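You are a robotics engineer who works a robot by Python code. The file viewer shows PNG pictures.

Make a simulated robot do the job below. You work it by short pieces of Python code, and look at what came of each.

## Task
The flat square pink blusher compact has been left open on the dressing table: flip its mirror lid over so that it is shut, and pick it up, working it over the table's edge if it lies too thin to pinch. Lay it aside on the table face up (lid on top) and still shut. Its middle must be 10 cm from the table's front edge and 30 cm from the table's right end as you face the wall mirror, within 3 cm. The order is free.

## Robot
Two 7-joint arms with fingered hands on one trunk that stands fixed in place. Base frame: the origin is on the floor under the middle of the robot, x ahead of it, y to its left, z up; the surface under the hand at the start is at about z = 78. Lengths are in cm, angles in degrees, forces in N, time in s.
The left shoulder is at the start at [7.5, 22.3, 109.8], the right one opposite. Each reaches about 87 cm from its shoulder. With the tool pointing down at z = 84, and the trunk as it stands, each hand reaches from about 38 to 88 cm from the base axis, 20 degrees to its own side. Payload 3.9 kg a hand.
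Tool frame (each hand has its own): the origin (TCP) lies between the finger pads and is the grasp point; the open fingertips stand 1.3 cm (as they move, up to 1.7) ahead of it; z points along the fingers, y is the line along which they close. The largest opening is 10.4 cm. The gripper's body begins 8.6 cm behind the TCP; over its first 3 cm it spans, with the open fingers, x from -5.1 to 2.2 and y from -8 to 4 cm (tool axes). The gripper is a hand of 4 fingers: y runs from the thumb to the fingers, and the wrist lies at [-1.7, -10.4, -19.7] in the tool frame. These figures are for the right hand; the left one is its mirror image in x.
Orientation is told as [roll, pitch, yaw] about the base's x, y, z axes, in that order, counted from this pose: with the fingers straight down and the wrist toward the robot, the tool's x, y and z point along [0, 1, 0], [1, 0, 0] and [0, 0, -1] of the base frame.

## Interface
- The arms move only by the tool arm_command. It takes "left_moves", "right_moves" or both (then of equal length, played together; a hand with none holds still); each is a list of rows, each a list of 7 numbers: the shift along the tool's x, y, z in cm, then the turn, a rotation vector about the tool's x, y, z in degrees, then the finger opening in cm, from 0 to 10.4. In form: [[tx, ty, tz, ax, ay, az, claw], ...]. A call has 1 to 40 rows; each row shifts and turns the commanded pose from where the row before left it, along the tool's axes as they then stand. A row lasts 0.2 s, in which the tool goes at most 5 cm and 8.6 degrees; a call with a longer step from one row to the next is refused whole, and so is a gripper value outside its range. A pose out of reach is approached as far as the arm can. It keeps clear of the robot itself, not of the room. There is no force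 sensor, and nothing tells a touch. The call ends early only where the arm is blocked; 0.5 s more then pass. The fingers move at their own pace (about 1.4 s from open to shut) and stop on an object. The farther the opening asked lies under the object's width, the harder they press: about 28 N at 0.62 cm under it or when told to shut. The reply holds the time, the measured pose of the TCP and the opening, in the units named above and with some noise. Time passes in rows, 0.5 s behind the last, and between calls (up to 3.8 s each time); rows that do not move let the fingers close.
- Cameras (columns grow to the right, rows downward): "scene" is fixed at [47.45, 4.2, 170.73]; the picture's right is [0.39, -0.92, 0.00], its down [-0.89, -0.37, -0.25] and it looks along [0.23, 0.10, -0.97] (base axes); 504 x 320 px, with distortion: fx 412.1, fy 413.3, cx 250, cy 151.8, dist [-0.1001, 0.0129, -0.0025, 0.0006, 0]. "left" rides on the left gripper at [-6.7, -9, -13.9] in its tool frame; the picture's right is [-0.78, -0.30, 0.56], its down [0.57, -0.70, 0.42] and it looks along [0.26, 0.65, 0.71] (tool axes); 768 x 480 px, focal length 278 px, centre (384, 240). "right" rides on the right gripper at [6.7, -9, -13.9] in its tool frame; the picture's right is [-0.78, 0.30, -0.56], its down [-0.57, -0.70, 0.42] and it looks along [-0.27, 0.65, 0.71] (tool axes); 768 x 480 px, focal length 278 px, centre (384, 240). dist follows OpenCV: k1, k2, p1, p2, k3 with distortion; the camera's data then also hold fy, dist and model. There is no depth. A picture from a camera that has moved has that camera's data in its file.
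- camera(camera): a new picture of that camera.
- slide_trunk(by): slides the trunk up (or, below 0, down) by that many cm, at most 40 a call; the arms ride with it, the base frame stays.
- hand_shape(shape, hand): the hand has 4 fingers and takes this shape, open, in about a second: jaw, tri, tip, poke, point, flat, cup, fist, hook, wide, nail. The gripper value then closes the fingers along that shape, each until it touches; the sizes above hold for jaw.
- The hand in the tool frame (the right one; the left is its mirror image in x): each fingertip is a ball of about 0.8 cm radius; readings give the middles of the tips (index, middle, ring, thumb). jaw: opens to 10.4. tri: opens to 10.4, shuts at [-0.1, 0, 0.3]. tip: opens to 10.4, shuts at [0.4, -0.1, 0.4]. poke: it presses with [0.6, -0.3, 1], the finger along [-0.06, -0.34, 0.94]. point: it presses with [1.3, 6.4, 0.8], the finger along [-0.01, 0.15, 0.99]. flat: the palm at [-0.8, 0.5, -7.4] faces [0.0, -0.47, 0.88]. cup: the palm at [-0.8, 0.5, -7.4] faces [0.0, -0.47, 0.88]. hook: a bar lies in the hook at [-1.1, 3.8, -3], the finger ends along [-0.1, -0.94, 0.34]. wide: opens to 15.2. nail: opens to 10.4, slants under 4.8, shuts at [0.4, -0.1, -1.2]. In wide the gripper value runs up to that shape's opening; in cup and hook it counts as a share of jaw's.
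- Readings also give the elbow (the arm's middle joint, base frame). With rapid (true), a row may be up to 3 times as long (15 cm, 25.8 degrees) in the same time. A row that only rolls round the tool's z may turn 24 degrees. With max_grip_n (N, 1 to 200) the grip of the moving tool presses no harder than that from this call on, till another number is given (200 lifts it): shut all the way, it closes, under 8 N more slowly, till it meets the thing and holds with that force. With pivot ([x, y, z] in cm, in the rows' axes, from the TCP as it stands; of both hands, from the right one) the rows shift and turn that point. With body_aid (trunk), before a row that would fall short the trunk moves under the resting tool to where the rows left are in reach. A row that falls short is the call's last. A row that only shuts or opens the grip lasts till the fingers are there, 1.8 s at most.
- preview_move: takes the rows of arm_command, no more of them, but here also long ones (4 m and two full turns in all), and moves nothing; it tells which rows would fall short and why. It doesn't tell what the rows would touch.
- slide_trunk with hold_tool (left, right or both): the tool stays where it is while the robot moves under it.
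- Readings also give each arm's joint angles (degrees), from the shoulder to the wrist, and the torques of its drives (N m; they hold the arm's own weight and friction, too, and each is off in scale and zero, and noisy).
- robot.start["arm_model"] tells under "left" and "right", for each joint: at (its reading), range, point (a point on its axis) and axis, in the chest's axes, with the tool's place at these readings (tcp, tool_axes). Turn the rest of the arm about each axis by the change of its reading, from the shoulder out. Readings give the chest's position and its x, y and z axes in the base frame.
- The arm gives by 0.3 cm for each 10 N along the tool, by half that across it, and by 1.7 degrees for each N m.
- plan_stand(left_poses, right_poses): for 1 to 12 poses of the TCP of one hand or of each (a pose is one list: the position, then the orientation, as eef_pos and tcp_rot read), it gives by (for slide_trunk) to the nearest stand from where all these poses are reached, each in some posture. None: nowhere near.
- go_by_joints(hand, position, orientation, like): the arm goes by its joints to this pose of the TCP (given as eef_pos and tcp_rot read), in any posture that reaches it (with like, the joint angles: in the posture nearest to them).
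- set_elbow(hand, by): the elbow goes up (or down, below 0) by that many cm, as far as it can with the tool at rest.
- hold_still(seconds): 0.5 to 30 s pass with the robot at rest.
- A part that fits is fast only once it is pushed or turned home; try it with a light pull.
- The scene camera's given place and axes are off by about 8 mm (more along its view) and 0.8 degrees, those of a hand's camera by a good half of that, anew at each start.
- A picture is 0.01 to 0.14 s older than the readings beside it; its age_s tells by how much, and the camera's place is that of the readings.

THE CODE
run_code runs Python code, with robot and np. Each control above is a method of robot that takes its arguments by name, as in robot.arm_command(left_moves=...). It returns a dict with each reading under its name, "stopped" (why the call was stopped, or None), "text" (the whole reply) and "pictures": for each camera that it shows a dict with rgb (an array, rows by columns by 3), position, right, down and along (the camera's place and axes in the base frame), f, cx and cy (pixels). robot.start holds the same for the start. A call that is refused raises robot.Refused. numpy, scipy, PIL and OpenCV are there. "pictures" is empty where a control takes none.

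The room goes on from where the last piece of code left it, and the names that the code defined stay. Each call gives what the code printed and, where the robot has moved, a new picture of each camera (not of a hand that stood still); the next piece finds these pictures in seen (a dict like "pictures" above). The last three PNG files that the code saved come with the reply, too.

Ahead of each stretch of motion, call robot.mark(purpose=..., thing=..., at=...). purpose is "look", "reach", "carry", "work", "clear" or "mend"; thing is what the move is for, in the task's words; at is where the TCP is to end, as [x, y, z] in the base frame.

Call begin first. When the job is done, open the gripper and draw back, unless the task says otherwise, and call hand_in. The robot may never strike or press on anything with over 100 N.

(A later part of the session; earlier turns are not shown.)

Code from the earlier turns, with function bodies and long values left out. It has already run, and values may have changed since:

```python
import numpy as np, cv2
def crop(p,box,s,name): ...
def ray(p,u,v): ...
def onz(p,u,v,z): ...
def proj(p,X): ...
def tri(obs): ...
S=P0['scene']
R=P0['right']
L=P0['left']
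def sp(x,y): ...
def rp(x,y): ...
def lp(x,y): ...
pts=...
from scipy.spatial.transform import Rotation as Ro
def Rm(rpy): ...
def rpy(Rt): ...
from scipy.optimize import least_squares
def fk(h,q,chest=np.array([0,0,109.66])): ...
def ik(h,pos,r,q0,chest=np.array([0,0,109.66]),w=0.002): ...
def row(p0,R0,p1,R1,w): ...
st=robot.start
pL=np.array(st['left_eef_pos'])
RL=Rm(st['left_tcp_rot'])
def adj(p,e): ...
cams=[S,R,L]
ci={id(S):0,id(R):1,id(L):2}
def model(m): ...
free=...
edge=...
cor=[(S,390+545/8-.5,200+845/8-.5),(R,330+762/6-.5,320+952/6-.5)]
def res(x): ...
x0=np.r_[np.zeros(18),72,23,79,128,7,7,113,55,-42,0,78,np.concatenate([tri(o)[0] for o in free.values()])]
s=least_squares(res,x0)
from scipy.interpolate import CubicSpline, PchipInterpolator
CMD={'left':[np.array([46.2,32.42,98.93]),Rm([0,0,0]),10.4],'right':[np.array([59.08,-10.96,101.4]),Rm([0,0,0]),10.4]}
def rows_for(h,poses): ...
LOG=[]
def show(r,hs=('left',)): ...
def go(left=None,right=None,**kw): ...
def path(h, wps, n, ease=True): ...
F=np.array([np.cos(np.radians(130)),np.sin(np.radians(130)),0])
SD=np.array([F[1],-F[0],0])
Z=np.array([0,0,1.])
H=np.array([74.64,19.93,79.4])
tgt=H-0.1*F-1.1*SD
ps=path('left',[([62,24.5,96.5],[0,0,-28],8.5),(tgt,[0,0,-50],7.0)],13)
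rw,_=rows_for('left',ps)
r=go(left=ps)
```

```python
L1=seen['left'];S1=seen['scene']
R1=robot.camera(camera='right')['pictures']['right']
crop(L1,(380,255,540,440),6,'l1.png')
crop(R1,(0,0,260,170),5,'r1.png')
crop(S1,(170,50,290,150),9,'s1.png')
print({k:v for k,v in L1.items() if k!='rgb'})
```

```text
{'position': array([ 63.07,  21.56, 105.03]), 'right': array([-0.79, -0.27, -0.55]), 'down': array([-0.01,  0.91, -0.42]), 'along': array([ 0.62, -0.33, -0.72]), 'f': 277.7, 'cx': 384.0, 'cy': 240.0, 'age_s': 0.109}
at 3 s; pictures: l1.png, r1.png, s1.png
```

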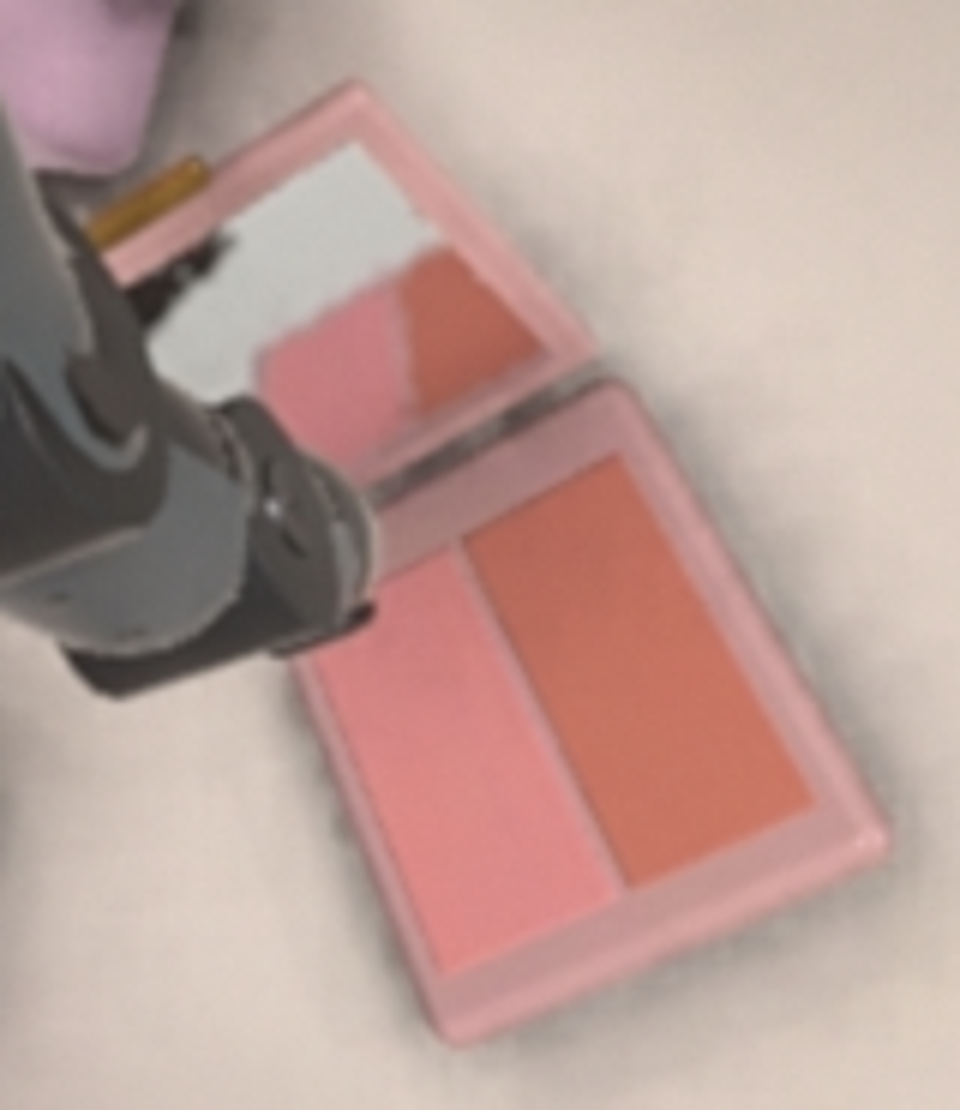

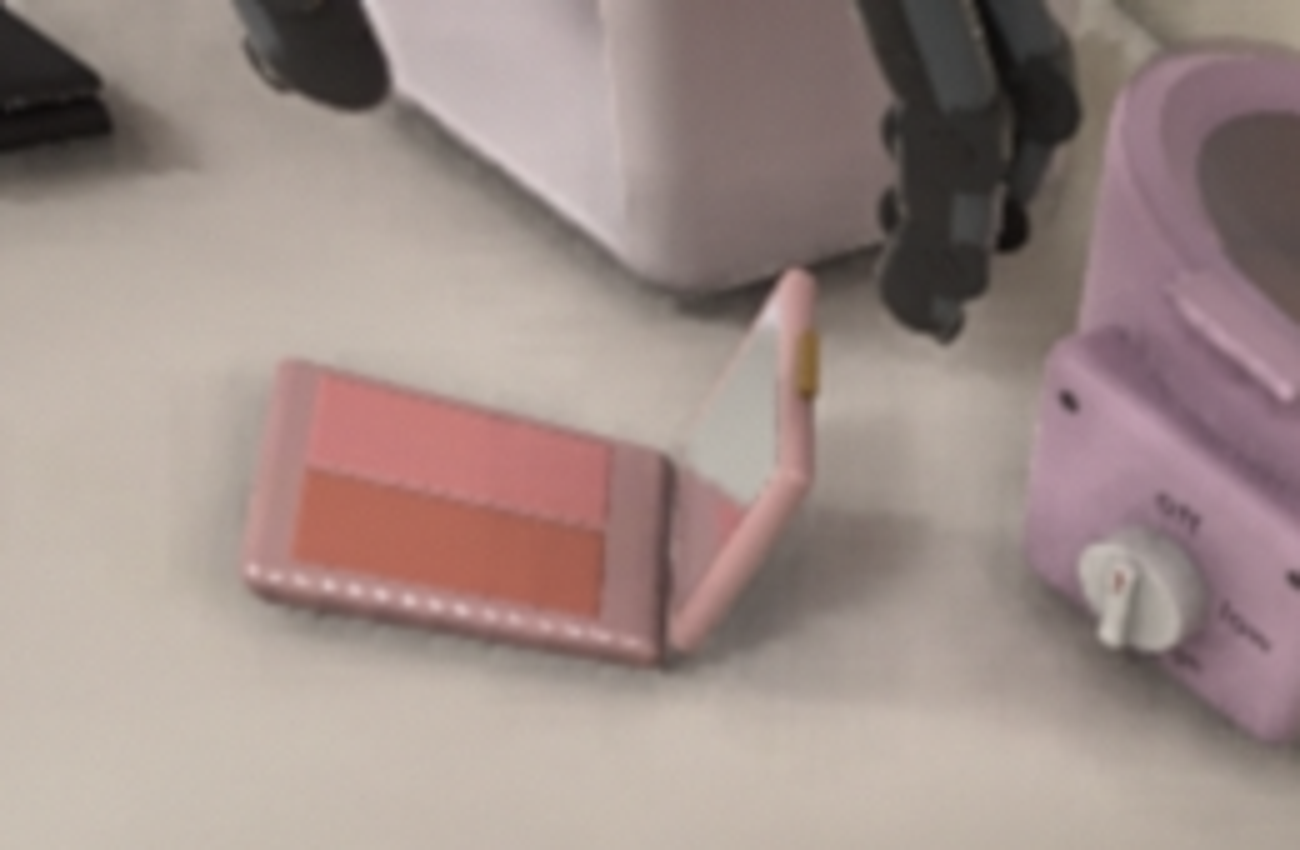

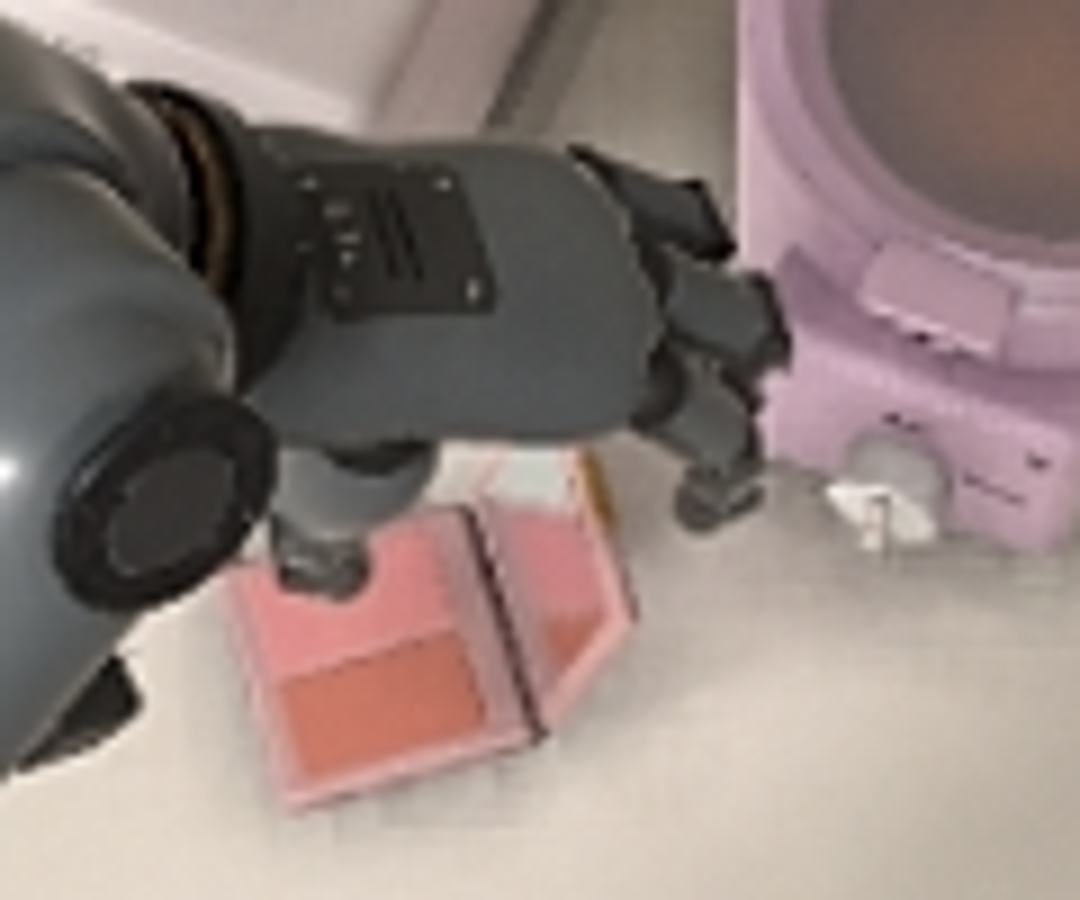

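```python
def adjc(p,e):
    A=np.array([p['right'],p['down'],p['along']],float).T
    q=dict(p);A2=A@Ro.from_rotvec(np.radians(e[3:])).as_matrix()
    q['position']=np.array(p['position'])+A@e[:3]
    q['right'],q['down'],q['along']=A2.T
    return q
ci={id(S):0,id(R):1,id(L):2,id(S1):0,id(R1):1,id(L1):2}
def l1(x,y):return (L1,380+x/6-.5,255+y/6-.5)
def r1(x,y):return (R1,x/5-.5,y/5-.5)
def s1(x,y):return (S1,170+x/9-.5,50+y/9-.5)
O={'bff':pts['bff']+[l1(445,1040)],'bfn':pts['bfn']+[l1(885,838)],'bhn':pts['bhn']+[l1(622,380)],'bhf':pts['bhf'],'ltf':pts['ltf'],'ltn':pts['ltn']+[l1(358,85)],
'pfn':[l1(818,800),r1(291,555),lp(420,755),sp(290,678)],'phn':[l1(617,455),r1(600,615),lp(503,546),sp(527,600)],
'phm':[l1(460,541),r1(606,526),lp(376,550),sp(487,475)],'pfm':[l1(628,892),r1(303,468),lp(294,752),sp(250,546)],
'pff':[l1(443,978),r1(320,375),lp(172,752),sp(203,412)],'phf':[r1(612,447),lp(258,555),sp(455,340)]}
free={'knob':[(S,803/3-.5,318/3-.5),(R,223,118),(L,480,80),(L1,411,238)],'led':[(S,770/3,272/3),(R,213.3,79.7),(L,449,79)]}
def tips(r,h='left'):
    return np.array(r[h+'_eef_pos'])+np.array(r[h+'_fingertips'])@Rm(r[h+'_tcp_rot']).T
T1=tips(LOG[-1])
known=[(T1[0],r1(925,290),2),(T1[3],r1(340,62),2),(T1[0],s1(712,498),1),(T1[3],s1(320,560),1.5)]
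def model(m):
    cx,cy,zt,th,a,b,ang,p0,p1,pw=m
    f=np.array([np.cos(np.radians(th)),np.sin(np.radians(th)),0]);s=np.array([f[1],-f[0],0]);z=np.array([0,0,1.])
    c=np.array([cx,cy,zt]);h=c-f*a/2;l=f*np.cos(np.radians(ang))+z*np.sin(np.radians(ang))
    return {'bff':c+f*a/2+s*b/2,'bfn':c+f*a/2-s*b/2,'bhn':h-s*b/2,'bhf':h+s*b/2,'ltf':h+l*a+s*b/2,'ltn':h+l*a-s*b/2,
      'pfn':c+f*p1-s*pw,'pfm':c+f*p1,'pff':c+f*p1+s*pw,'phn':c+f*p0-s*pw,'phm':c+f*p0,'phf':c+f*p0+s*pw}
def res(x):
    E=x[:18].reshape(3,6);A=lambda p:adjc(p,E[ci[id(p)]]);m=x[18:28];ex,ey,eth,zt=x[28:32];Fr=x[32:].reshape(-1,3)
    r=[E[0]/[.6,.6,1.,.6,.6,.6],E[1]/.35,E[2]/.35,[(zt-78)/.5,(m[2]-zt-.8)/.25]]
    M=model(m)
    for k in M:
        for p,u,v in O[k]: r.append((proj(A(p),M[k])[0]-[u,v])/(.6 if k[0]=='p' else 1.5))
    for X,o in zip(Fr,free.values()):
        for p,u,v in o: r.append((proj(A(p),X)[0]-[u,v])/2)
    for X,(p,u,v),sg in known: r.append((proj(A(p),X)[0]-[u,v])/sg)
    for p,u,v in edge+[(L1,726,0),(L1,765,215)]:
        X=onz(A(p),u,v,zt);r.append([(X[0]-ex-eth*(X[1]-ey))/.5])
    for p,u,v in cor: r.append((proj(A(p),[ex,ey,zt])[0]-[u,v])/1.5)
    return np.concatenate(r)
x0=np.r_[np.zeros(18),72,23,79,128,7,7,113,-2.5,2.7,2.8,55,-42,0,78,np.concatenate([tri(o)[0] for o in free.values()])]
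s=least_squares(res,x0);print(s.x[:18].reshape(3,6),s.x[18:28],s.x[28:32],s.x[32:].reshape(-1,3),s.cost,len(s.fun))
print(np.sqrt(np.diag(np.linalg.inv(s.jac.T@s.jac)))[18:32])
BA=s.x.copy();E=BA[:18].reshape(3,6)
for X,(p,u,v),sg in known: print(proj(adjc(p,E[ci[id(p)]]),X)[0]-[u,v])
print(proj(adjc(L1,E[2]),T1), proj(L1,T1))
```

```text
[[ 0.46  0.1   0.48 -0.28  0.52  0.07]
 [ 0.16  0.27 -0.19  0.08  0.18 -0.37]
 [-0.66  0.51 -0.16 -0.78 -0.55 -0.1 ]] [ 72.44  22.91  79.7  130.15   6.68   6.61 113.01  -2.2    2.7    2.81] [ 54.97 -43.04  -0.    78.48] [[79.5  12.18 83.  ]
 [81.62 15.61 85.49]] 37.94865365672172 148
[0.16 0.17 0.26 0.28 0.08 0.11 0.93 0.05 0.05 0.03 0.27 0.52 0.   0.29]
[-0.39  1.44]
[-2.92 -1.35]
[-0.53 -0.62]
[ 1.61 -1.06]
[[390.85 230.08]
 [367.55 246.25]
 [342.85 259.56]
 [421.55 349.63]] [[379.16 240.89]
 [355.99 256.99]
 [331.18 270.38]
 [407.43 364.63]]
at 3 s; pictures: none, as the robot has not moved
```

```python
H=np.array([74.59,20.35,79.7])
def tcp_for(u,z,s=-0.6):   # TCP for index/middle tip centres at (u,z) from the hinge
    return H+F*(u+4.25)+SD*s+Z*(z+0.38)
def arc(th,r=5.2,d=1.35):
    t=np.radians(th);return r*np.cos(t)-d*np.sin(t),r*np.sin(t)+d*np.cos(t)
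Y=[0,0,-50]
wps=[(tcp_for(-4.65,7.2,-0.9),Y,7.),(tcp_for(-4.2,5.5),Y,7.),(tcp_for(-3.0,5.0),Y,7.),(tcp_for(*arc(90)),Y,7.),(tcp_for(*arc(72)),Y,7.)]
ps=path('left',wps,12)
robot.mark(purpose='work',thing='mirror lid of the pink blusher compact',at=[float(v) for v in tcp_for(*arc(0))])
r=go(left=ps)
R2=robot.camera(camera='right')['pictures']['right'];crop(R2,(0,0,260,170),5,'r1.png')
```

```text
t 5.9 stopped None
left [71.26, 23.36, 85.61] [-0.2, 0.2, -50.2] w 7.09 cmd [71.19 23.47 85.44] [  0.   0. -50.]
  tips [[-1.17, 4.31, 0.41], [1.11, 4.29, 0.39], [3.3, 4.36, 0.02], [0.03, -4.32, 0.38]]
  q [49.8, 36.8, -19.7, 69.6, 67.4, -77.2, -31.3] tau [13.7, 6.37, 4.31, 6.48, -0.33, 0.38, -0.09]
  chest [-0.03, -0.08, 109.72]
at 6 s; pictures: scene, left, r1.png
```

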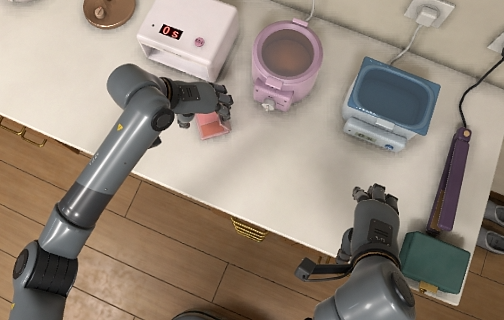

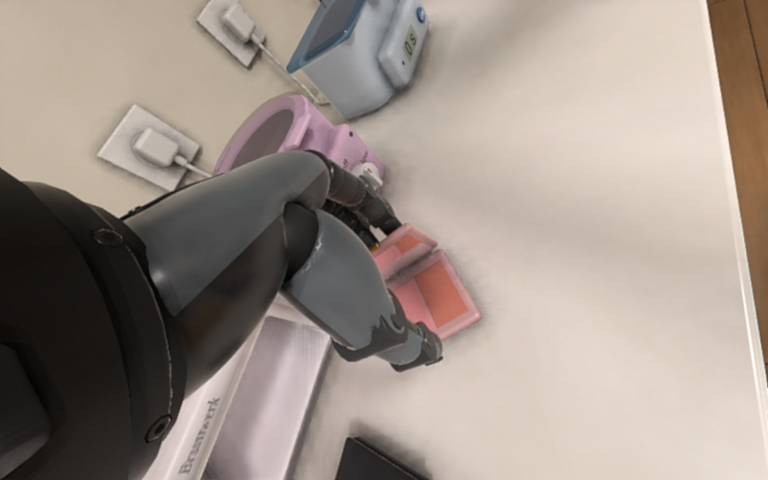

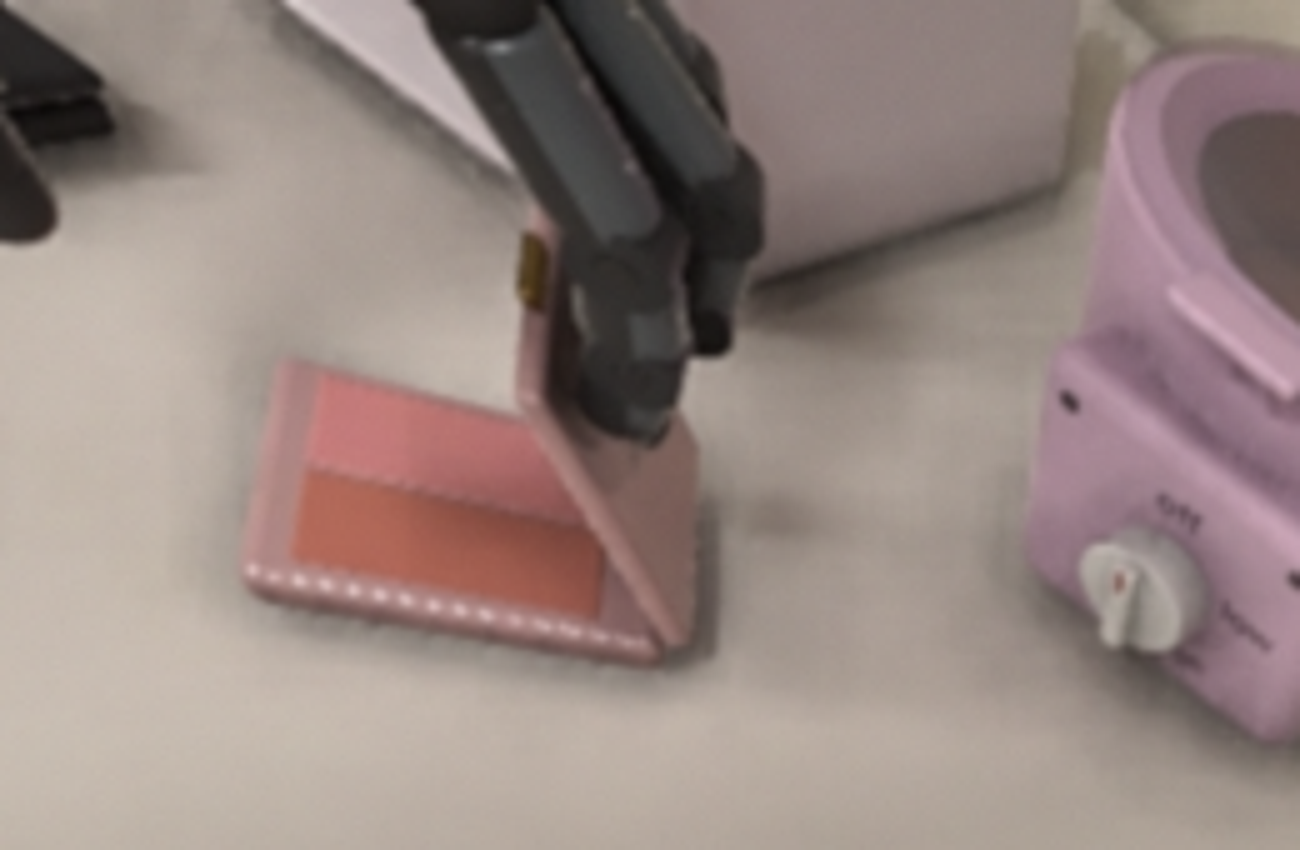

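```python
wps=[(tcp_for(*arc(t)),Y,7.) for t in (60,45,30,15,0)]
ps=path('left',wps,10)
r=go(left=ps)
R3=robot.camera(camera='right')['pictures']['right'];crop(R3,(0,30,180,160),7,'r1.png')
```

```text
t 8.2 stopped None
left [68.14, 27.15, 81.52] [-0.2, 0.3, -50.2] w 7.09 cmd [68.06 27.2  81.43] [  0.   0. -50.]
  tips [[-1.17, 4.31, 0.41], [1.11, 4.29, 0.39], [3.3, 4.36, 0.02], [0.03, -4.32, 0.38]]
  q [40.6, 40.0, -16.9, 75.6, 68.5, -75.8, -34.1] tau [13.0, 7.04, 4.73, 6.44, -0.19, 0.47, -0.17]
  chest [-0.04, -0.07, 109.72]
at 8 s; pictures: scene, left, r1.png
```

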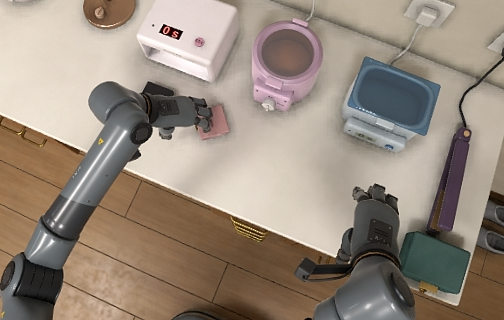

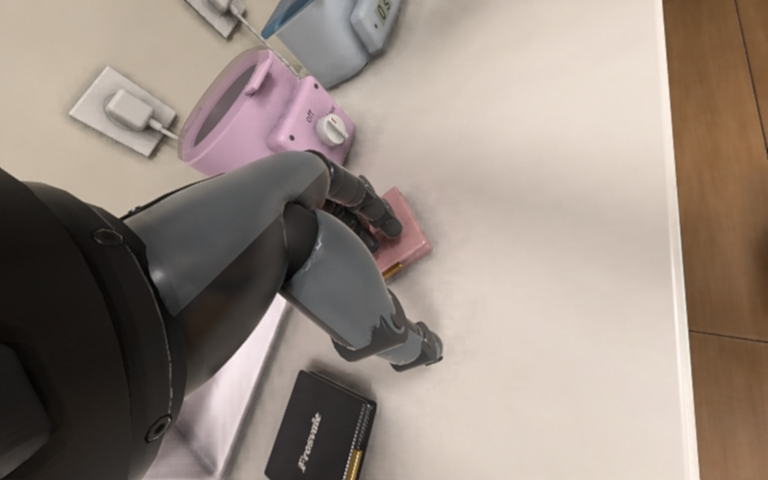

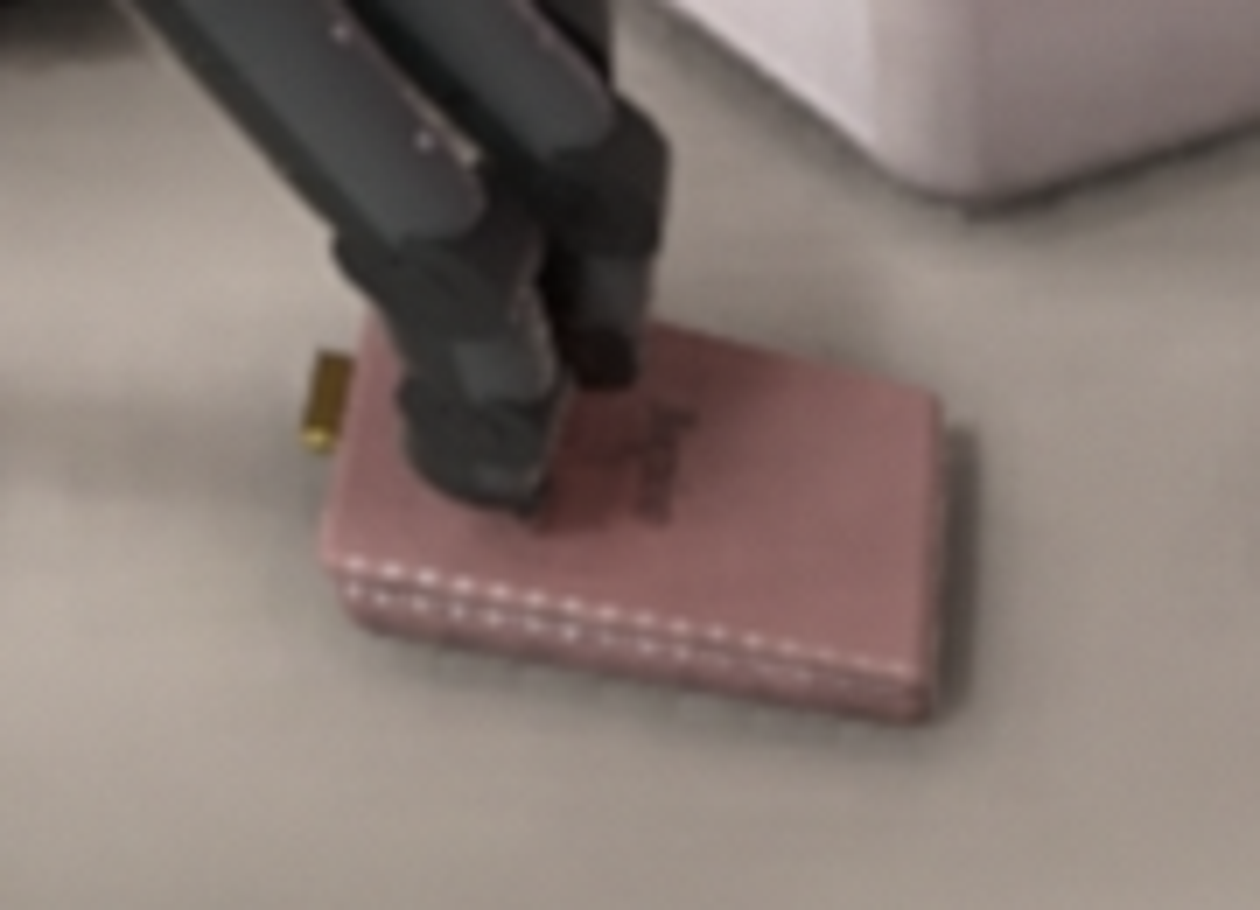

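```python
p=CMD['left'][0].copy()
r=go(left=[(p-Z*.2,Y,7.),(p-Z*.4,Y,7.)])
R4=robot.camera(camera='right')['pictures']['right'];crop(R4,(0,30,180,160),7,'r1.png')
```

```text
t 9.0 stopped None
left [68.1, 27.15, 81.13] [-0.2, 0.2, -50.2] w 7.09 cmd [68.06 27.2  81.03] [  0.   0. -50.]
  tips [[-1.17, 4.31, 0.41], [1.11, 4.29, 0.39], [3.3, 4.36, 0.02], [0.03, -4.32, 0.38]]
  q [40.3, 39.9, -17.0, 75.6, 68.4, -75.4, -34.3] tau [12.84, 6.31, 4.42, 6.32, -0.3, 0.51, -0.2]
  chest [-0.04, -0.08, 109.72]
at 9 s; pictures: scene, left, r1.png
```

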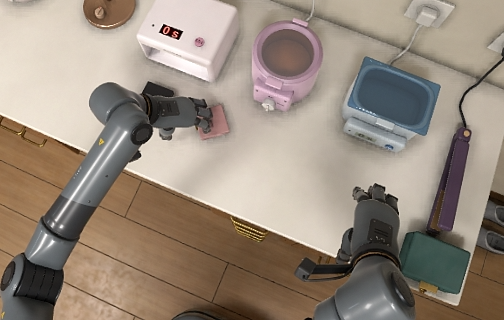

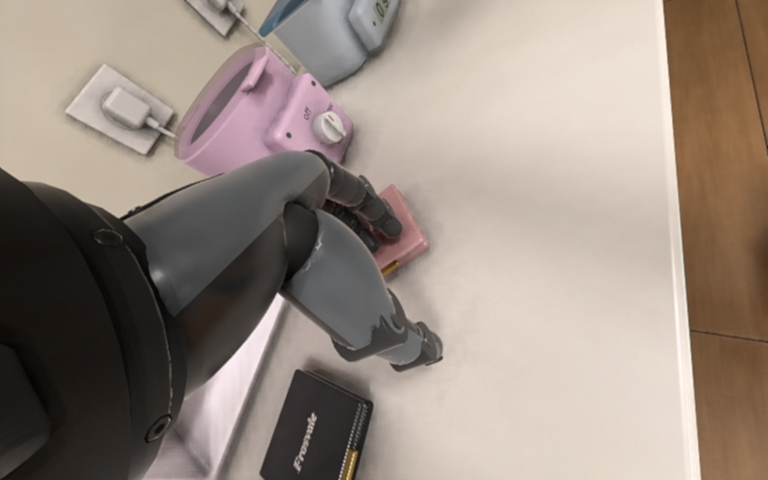

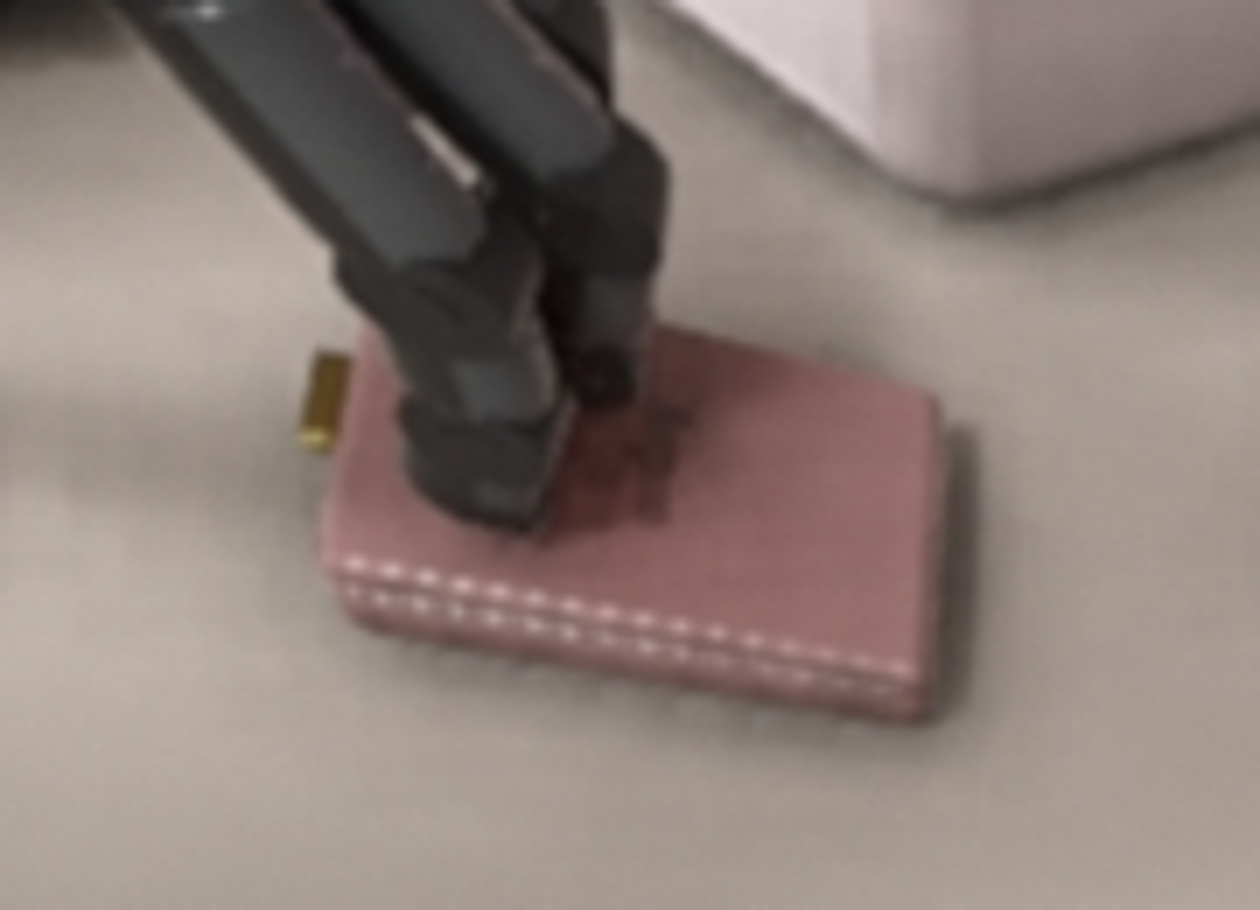

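```python
print([list(l['pictures'].keys()) for l in LOG])
import os;print(os.listdir('.'))
L4=seen['left'];S4=seen['scene']
crop(L4,(350,170,450,290),9,'l1.png')
crop(L4,(250,355,390,480),7,'l2.png')
```

```text
[[], [], [], []]
['l1.png', 'now.json', '.link', 'r1.png', '.new', '.mark', 'scene.png', '.shown', 's2.png', 's1.png', 'printed.txt', 'r2.png', 'pics']
at 9 s; pictures: l1.png, l2.png
```

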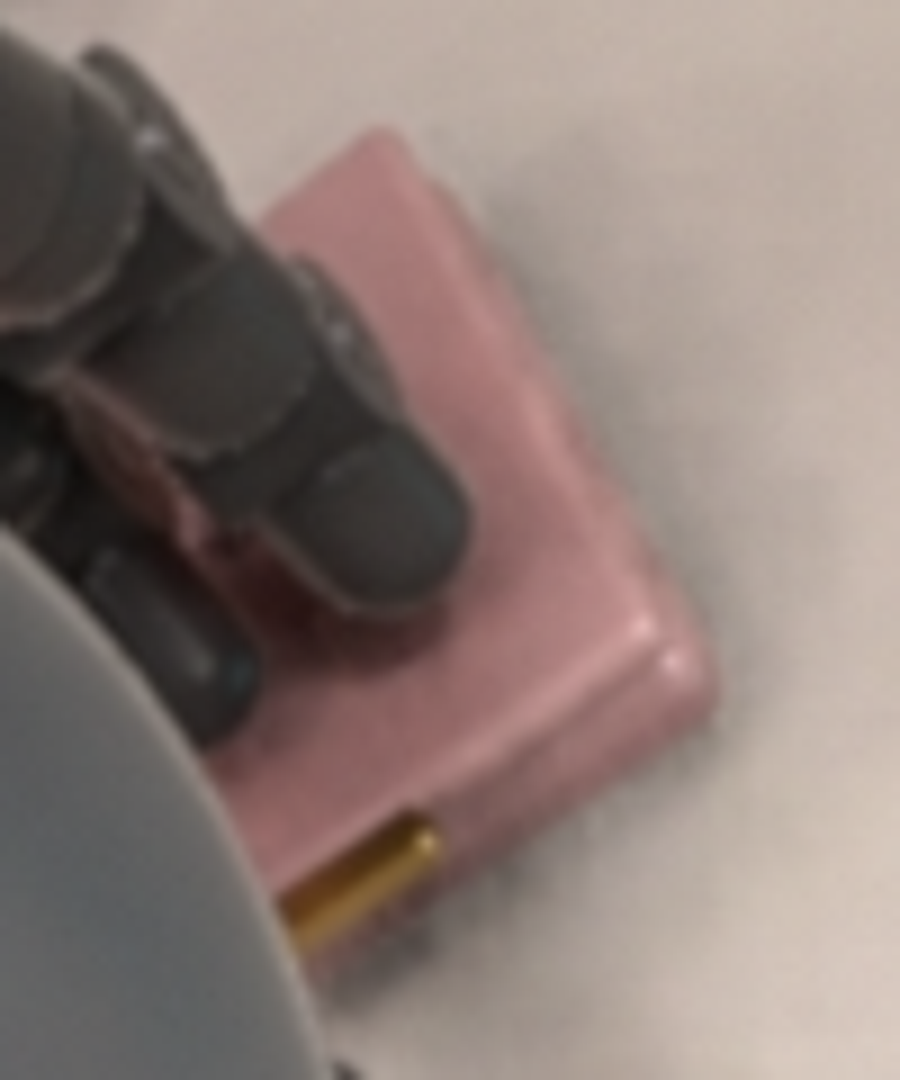

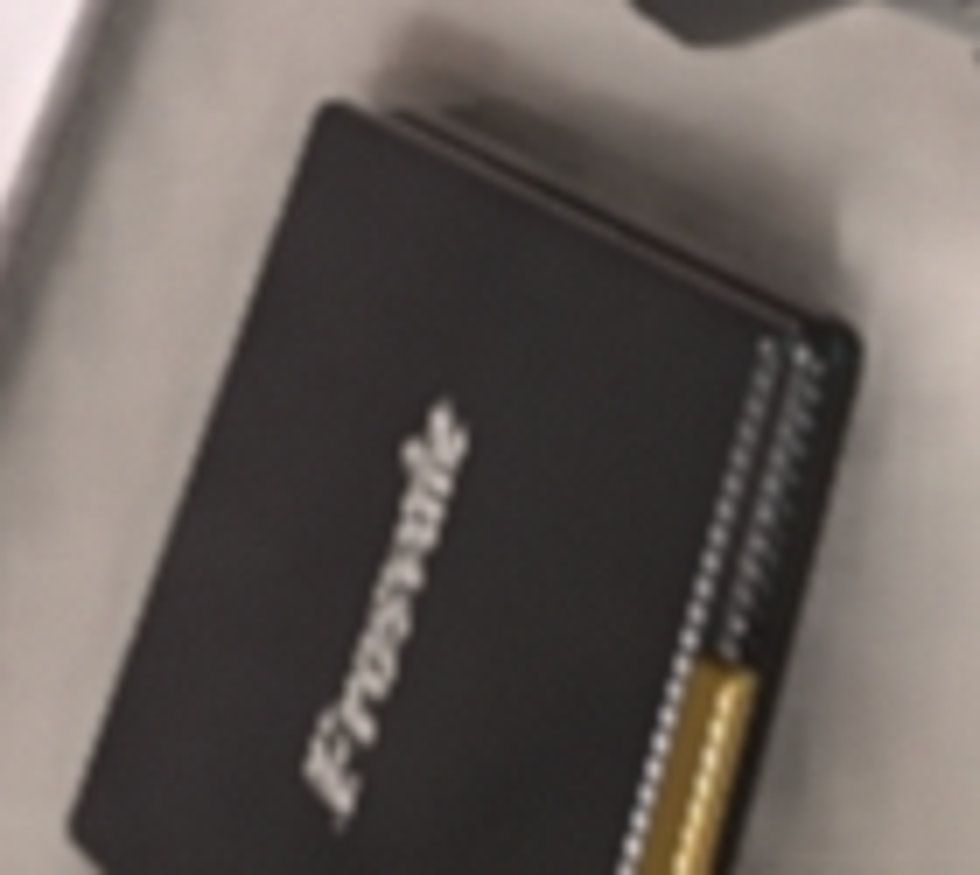

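```python
ci[id(L4)]=2;ci[id(R4)]=1;ci[id(S4)]=0
def l4(x,y):return (L4,350+x/9-.5,170+y/9-.5)
def r4(x,y):return (R4,x/7-.5,30+y/7-.5)
def A_(o):return (adjc(o[0],E[ci[id(o[0])]]),o[1],o[2])
X,e=tri([A_(l1(868,845)),A_(l4(675,662))]);print('base corner highlight',X,e)
print(tri([A_(l1(868,845)),A_(l4(675,662)),A_(r1(252,570))]))
print('lid corner',tri([A_(l4(645,620)),A_(r4(345,563))]), tri([A_(l4(385,140)),A_(r4(915,668))]))
q=adjc(L4,E[2])
for dz in (.6,.5,.4,0,-.5,-.7,-.9): print(dz,(proj(q,X+Z*dz)[0]+.5-[350,170])*9)
T4=tips(LOG[-1]);print((proj(q,T4)+.5-[350,170])*9)
q=adjc(R4,E[1]);print((proj(q,T4)+.5-[0,30])*7)
for dz in (.6,.5,.4,0,-.5,-.7,-.9): print(dz,(proj(q,X+Z*dz)[0]+.5-[0,30])*7,(proj(q,X-F*6.3+Z*dz)[0]+.5-[0,30])*7)
```

```text
base corner highlight [68.   23.43 79.28] [0.05, 0.05]
(array([67.97, 23.45, 79.38]), [0.05, 0.06, 0.02])
lid corner (array([67.9 , 23.36, 80.01]), [0.03, 0.03]) (array([72.06, 18.45, 80.01]), [0.04, 0.04])
0.6 [635.5  634.14]
0.5 [641.44 639.41]
0.4 [647.34 644.64]
0 [670.5  665.21]
-0.5 [698.54 690.1 ]
-0.7 [709.48 699.81]
-0.9 [720.27 709.39]
[[ 390.02  548.62]
 [ 176.62  706.11]
 [ -46.01  826.35]
 [ 671.28 1643.75]]
[[ 491.02  491.72]
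 [ 504.7   385.91]
 [ 520.43  272.55]
 [-475.24  215.89]]
0.6 [347.98 565.32] [904.75 669.31]
0.5 [349.9  570.23] [905.27 673.42]
0.4 [351.81 575.11] [905.8  677.52]
0 [359.36 594.4 ] [907.87 693.75]
-0.5 [368.61 618.02] [910.41 713.66]
-0.7 [372.25 627.31] [911.41 721.51]
-0.9 [375.85 636.52] [912.4  729.29]
at 9 s; pictures: none, as the robot has not moved
```

```python
p=CMD['left'][0].copy()
r=go(left=[(p-Z*.25,Y,7.),(p-Z*.5,Y,7.)])
R5=robot.camera(camera='right')['pictures']['right'];crop(R5,(0,30,180,160),7,'r1.png')
```

```text
t 9.7 stopped None
left [68.25, 27.18, 80.82] [0.1, -0.3, -50.2] w 7.07 cmd [68.06 27.2  80.53] [  0.   0. -50.]
  tips [[-1.17, 4.31, 0.41], [1.06, 4.28, 0.32], [3.3, 4.36, 0.02], [0.03, -4.32, 0.38]]
  q [40.0, 39.8, -16.9, 75.4, 68.4, -74.8, -34.8] tau [10.15, 6.08, 3.72, 5.12, -0.56, 0.21, -0.23]
  chest [-0.09, -0.07, 109.73]
at 10 s; pictures: scene, r1.png
```

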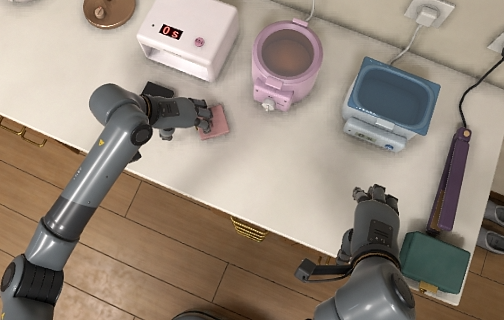

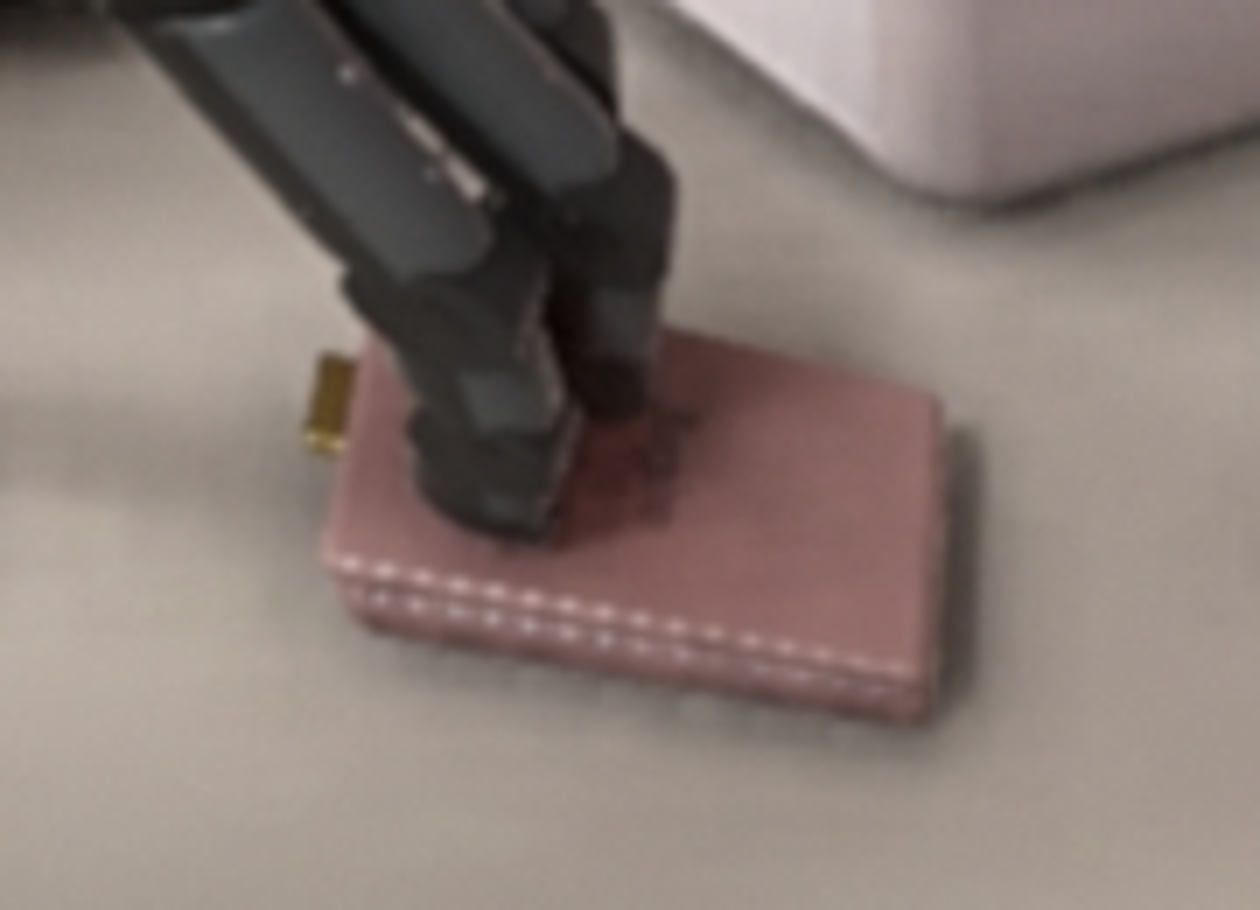

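```python
C=np.array([72.6,22.95,0]);G=C-0.4*F;G[2]=79.38
p=CMD['left'][0].copy()
wps=[(p+Z*2.0,[0,0,-48],7.2),([69.8,25.6,84.0],[0,0,-10],8.2),([G[0]-.2,G[1]+.2,83.2],[0,0,33],9.0),([G[0],G[1],81.4],[0,0,40],9.0),(G,[0,0,40],9.0)]
ps=path('left',wps,21)
rw,_=rows_for('left',ps);print(np.abs(np.array(rw)).max(0));print(np.array([np.r_[a,b[2],c] for a,b,c in ps]))
pv=robot.preview_move(left_moves=rw);print(pv['text'])
if np.abs(np.array(rw))[:,5].max()<8.5 and 'every row is in reach' in pv['text']:
    robot.mark(purpose='reach',thing='pink blusher compact',at=[float(v) for v in G])
    r=go(left=ps)
    R6=robot.camera(camera='right')['pictures']['right'];crop(R6,(0,30,180,160),7,'r1.png')
```

```text
[0.63 0.59 1.02 0.   0.   8.55 9.  ]
[[ 68.06  27.2   80.74 -49.87   7.02]
 [ 68.06  27.2   81.4  -49.44   7.07]
 [ 68.06  27.2   82.31 -48.53   7.16]
 [ 68.07  27.19  82.73 -46.76   7.27]
 [ 68.16  27.11  83.07 -43.44   7.41]
 [ 68.37  26.92  83.4  -38.27   7.57]
 [ 68.69  26.62  83.68 -31.32   7.74]
 [ 69.1   26.24  83.88 -23.11   7.92]
 [ 69.55  25.83  83.98 -14.56   8.1 ]
 [ 69.99  25.42  84.    -6.71   8.27]
 [ 70.52  24.92  83.96   1.14   8.46]
 [ 71.11  24.35  83.88   8.96   8.65]
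 [ 71.67  23.81  83.75  16.41   8.81]
 [ 72.14  23.35  83.57  23.21   8.92]
 [ 72.49  23.01  83.37  29.14   8.99]
 [ 72.7   22.8   83.1   34.2    9.  ]
 [ 72.83  22.67  82.12  38.9    9.  ]
 [ 72.86  22.64  81.1   40.     9.  ]
 [ 72.86  22.64  80.21  40.     9.  ]
 [ 72.86  22.64  79.59  40.     9.  ]
 [ 72.86  22.64  79.38  40.     9.  ]]
every row is in reach
left fingertips at the last pose, as now bent (base frame): [[76.9, 24.5, 79.1], [75.5, 26.2, 79.2], [74.1, 27.9, 79.5], [69.6, 19.8, 79.2]]
at 10 s; pictures: scene
```

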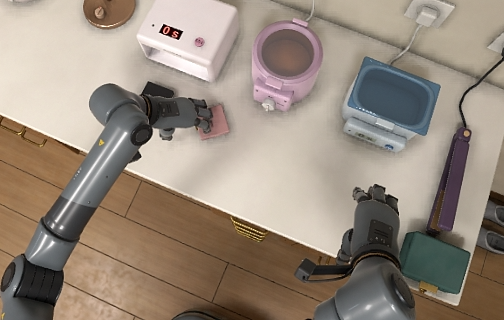

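```python
ps=path('left',wps,22)
ps=[(a,b,7.0 if i<3 else 9.0) for i,(a,b,c) in enumerate(ps)]
robot.mark(purpose='reach',thing='pink blusher compact',at=[float(v) for v in G])
r=go(left=ps)
R6=robot.camera(camera='right')['pictures']['right'];crop(R6,(0,30,180,160),7,'r1.png')
L6=robot.camera(camera='left')['pictures']['left'];crop(L6,(320,190,500,390),5,'l1.png')
```

```text
t 14.4 stopped None
left [72.91, 22.56, 79.32] [-0.1, 0.0, 39.9] w 9.12 cmd [72.86 22.64 79.38] [ 0.  0. 40.]
  tips [[-1.18, 5.28, 0.34], [1.06, 5.21, 0.41], [3.43, 5.3, 0.01], [0.0, -5.39, 0.28]]
  q [46.3, 21.0, -29.9, 66.7, 5.7, -84.6, 69.0] tau [13.38, 3.65, 3.32, 7.49, -1.65, 0.28, -0.09]
  chest [-0.05, 0.08, 109.74]
at 14 s; pictures: scene, left, r1.png, l1.png
```

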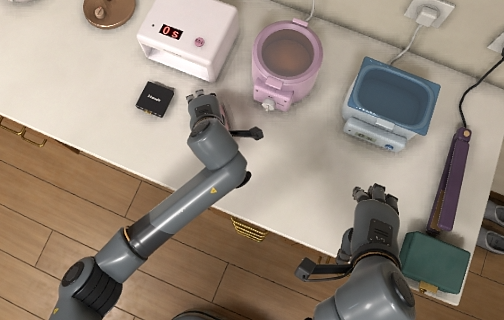

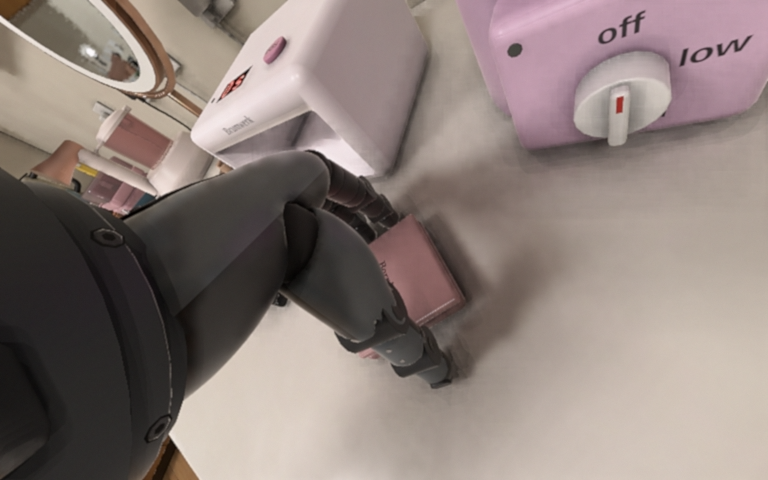

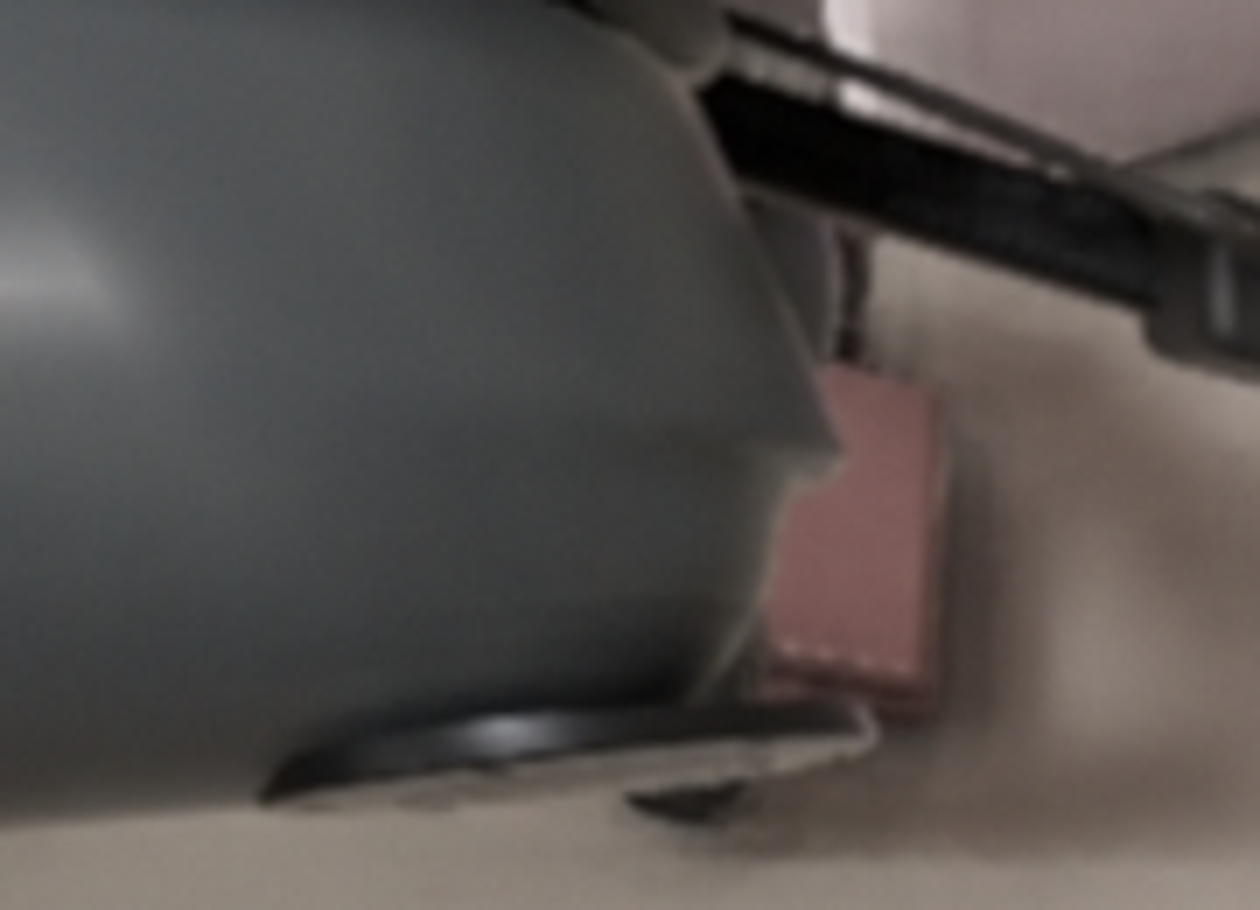

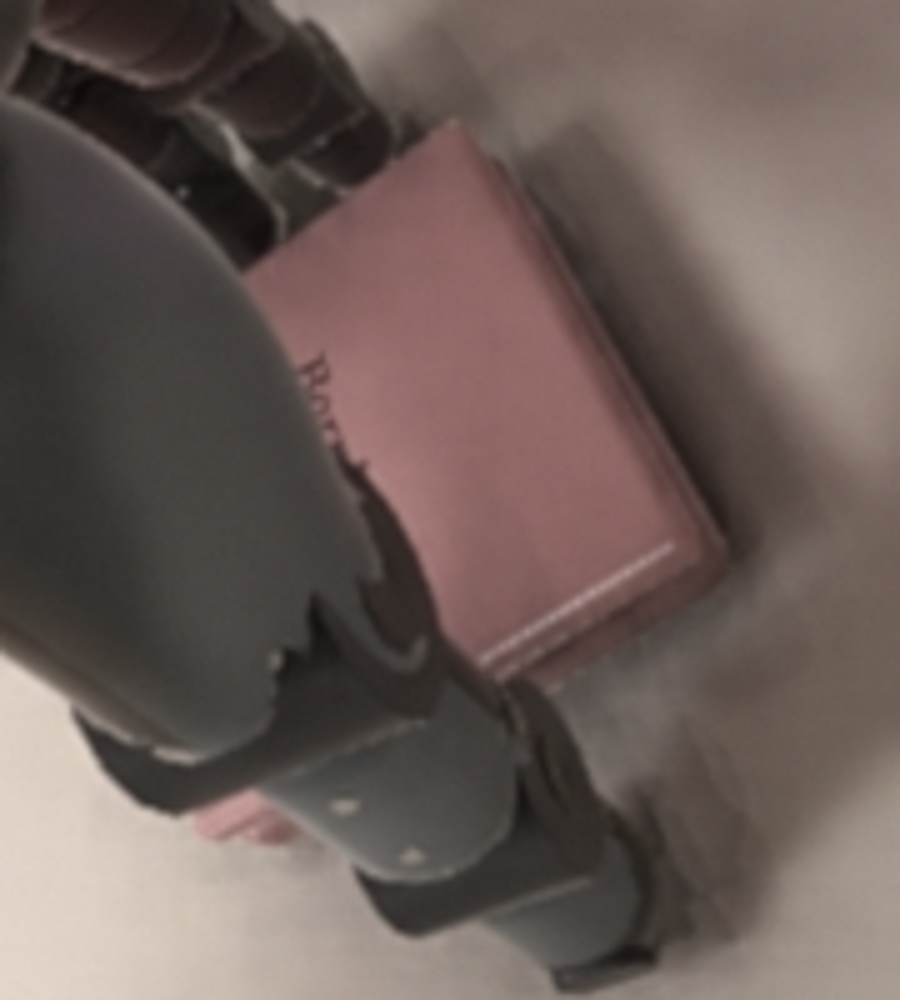

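```python
q=adjc(L6,E[2]);rr=LOG[-1];pT=np.array(rr['left_eef_pos']);RT=Rm(rr['left_tcp_rot'])
cs=[]
for x,y in [(457,122),(682,548),(195,825)]:
    X=onz(q,320+x/5-.5,190+y/5-.5,79.7);cs.append(RT.T@(X-pT));print(X,cs[-1])
cs=np.array(cs);ctr=(cs[0]+cs[2])/2;print('centre in tool',ctr)
if abs(ctr[1])<0.6 and abs(ctr[0]-.4)<.6:
    r=go(left=[(CMD['left'][0],[0,0,40],5.5)],max_grip_n=12)
    L7=robot.camera(camera='left')['pictures']['left'];crop(L7,(320,190,500,390),5,'l1.png')
```

```text
[77.65 22.49 79.7 ] [-3.09  3.6  -0.37]
[72.41 18.19 79.7 ] [-3.03 -3.19 -0.37]
[68.21 23.46 79.7 ] [ 3.71 -3.02 -0.39]
centre in tool [ 0.31  0.29 -0.38]
t 15.5 stopped None
left [72.92, 22.57, 79.32] [-0.1, -0.1, 39.9] w 6.58 cmd [72.86 22.64 79.38] [ 0.  0. 40.]
  tips [[-1.04, 4.05, 0.41], [1.01, 4.01, 0.35], [3.34, 3.97, 0.03], [0.05, -4.15, 0.27]]
  q [46.2, 21.0, -29.9, 66.7, 5.7, -84.6, 69.0] tau [13.68, 3.7, 3.4, 7.46, -1.65, 0.28, -0.12]
  chest [-0.05, 0.08, 109.74]
at 16 s; pictures: scene, left, l1.png
```

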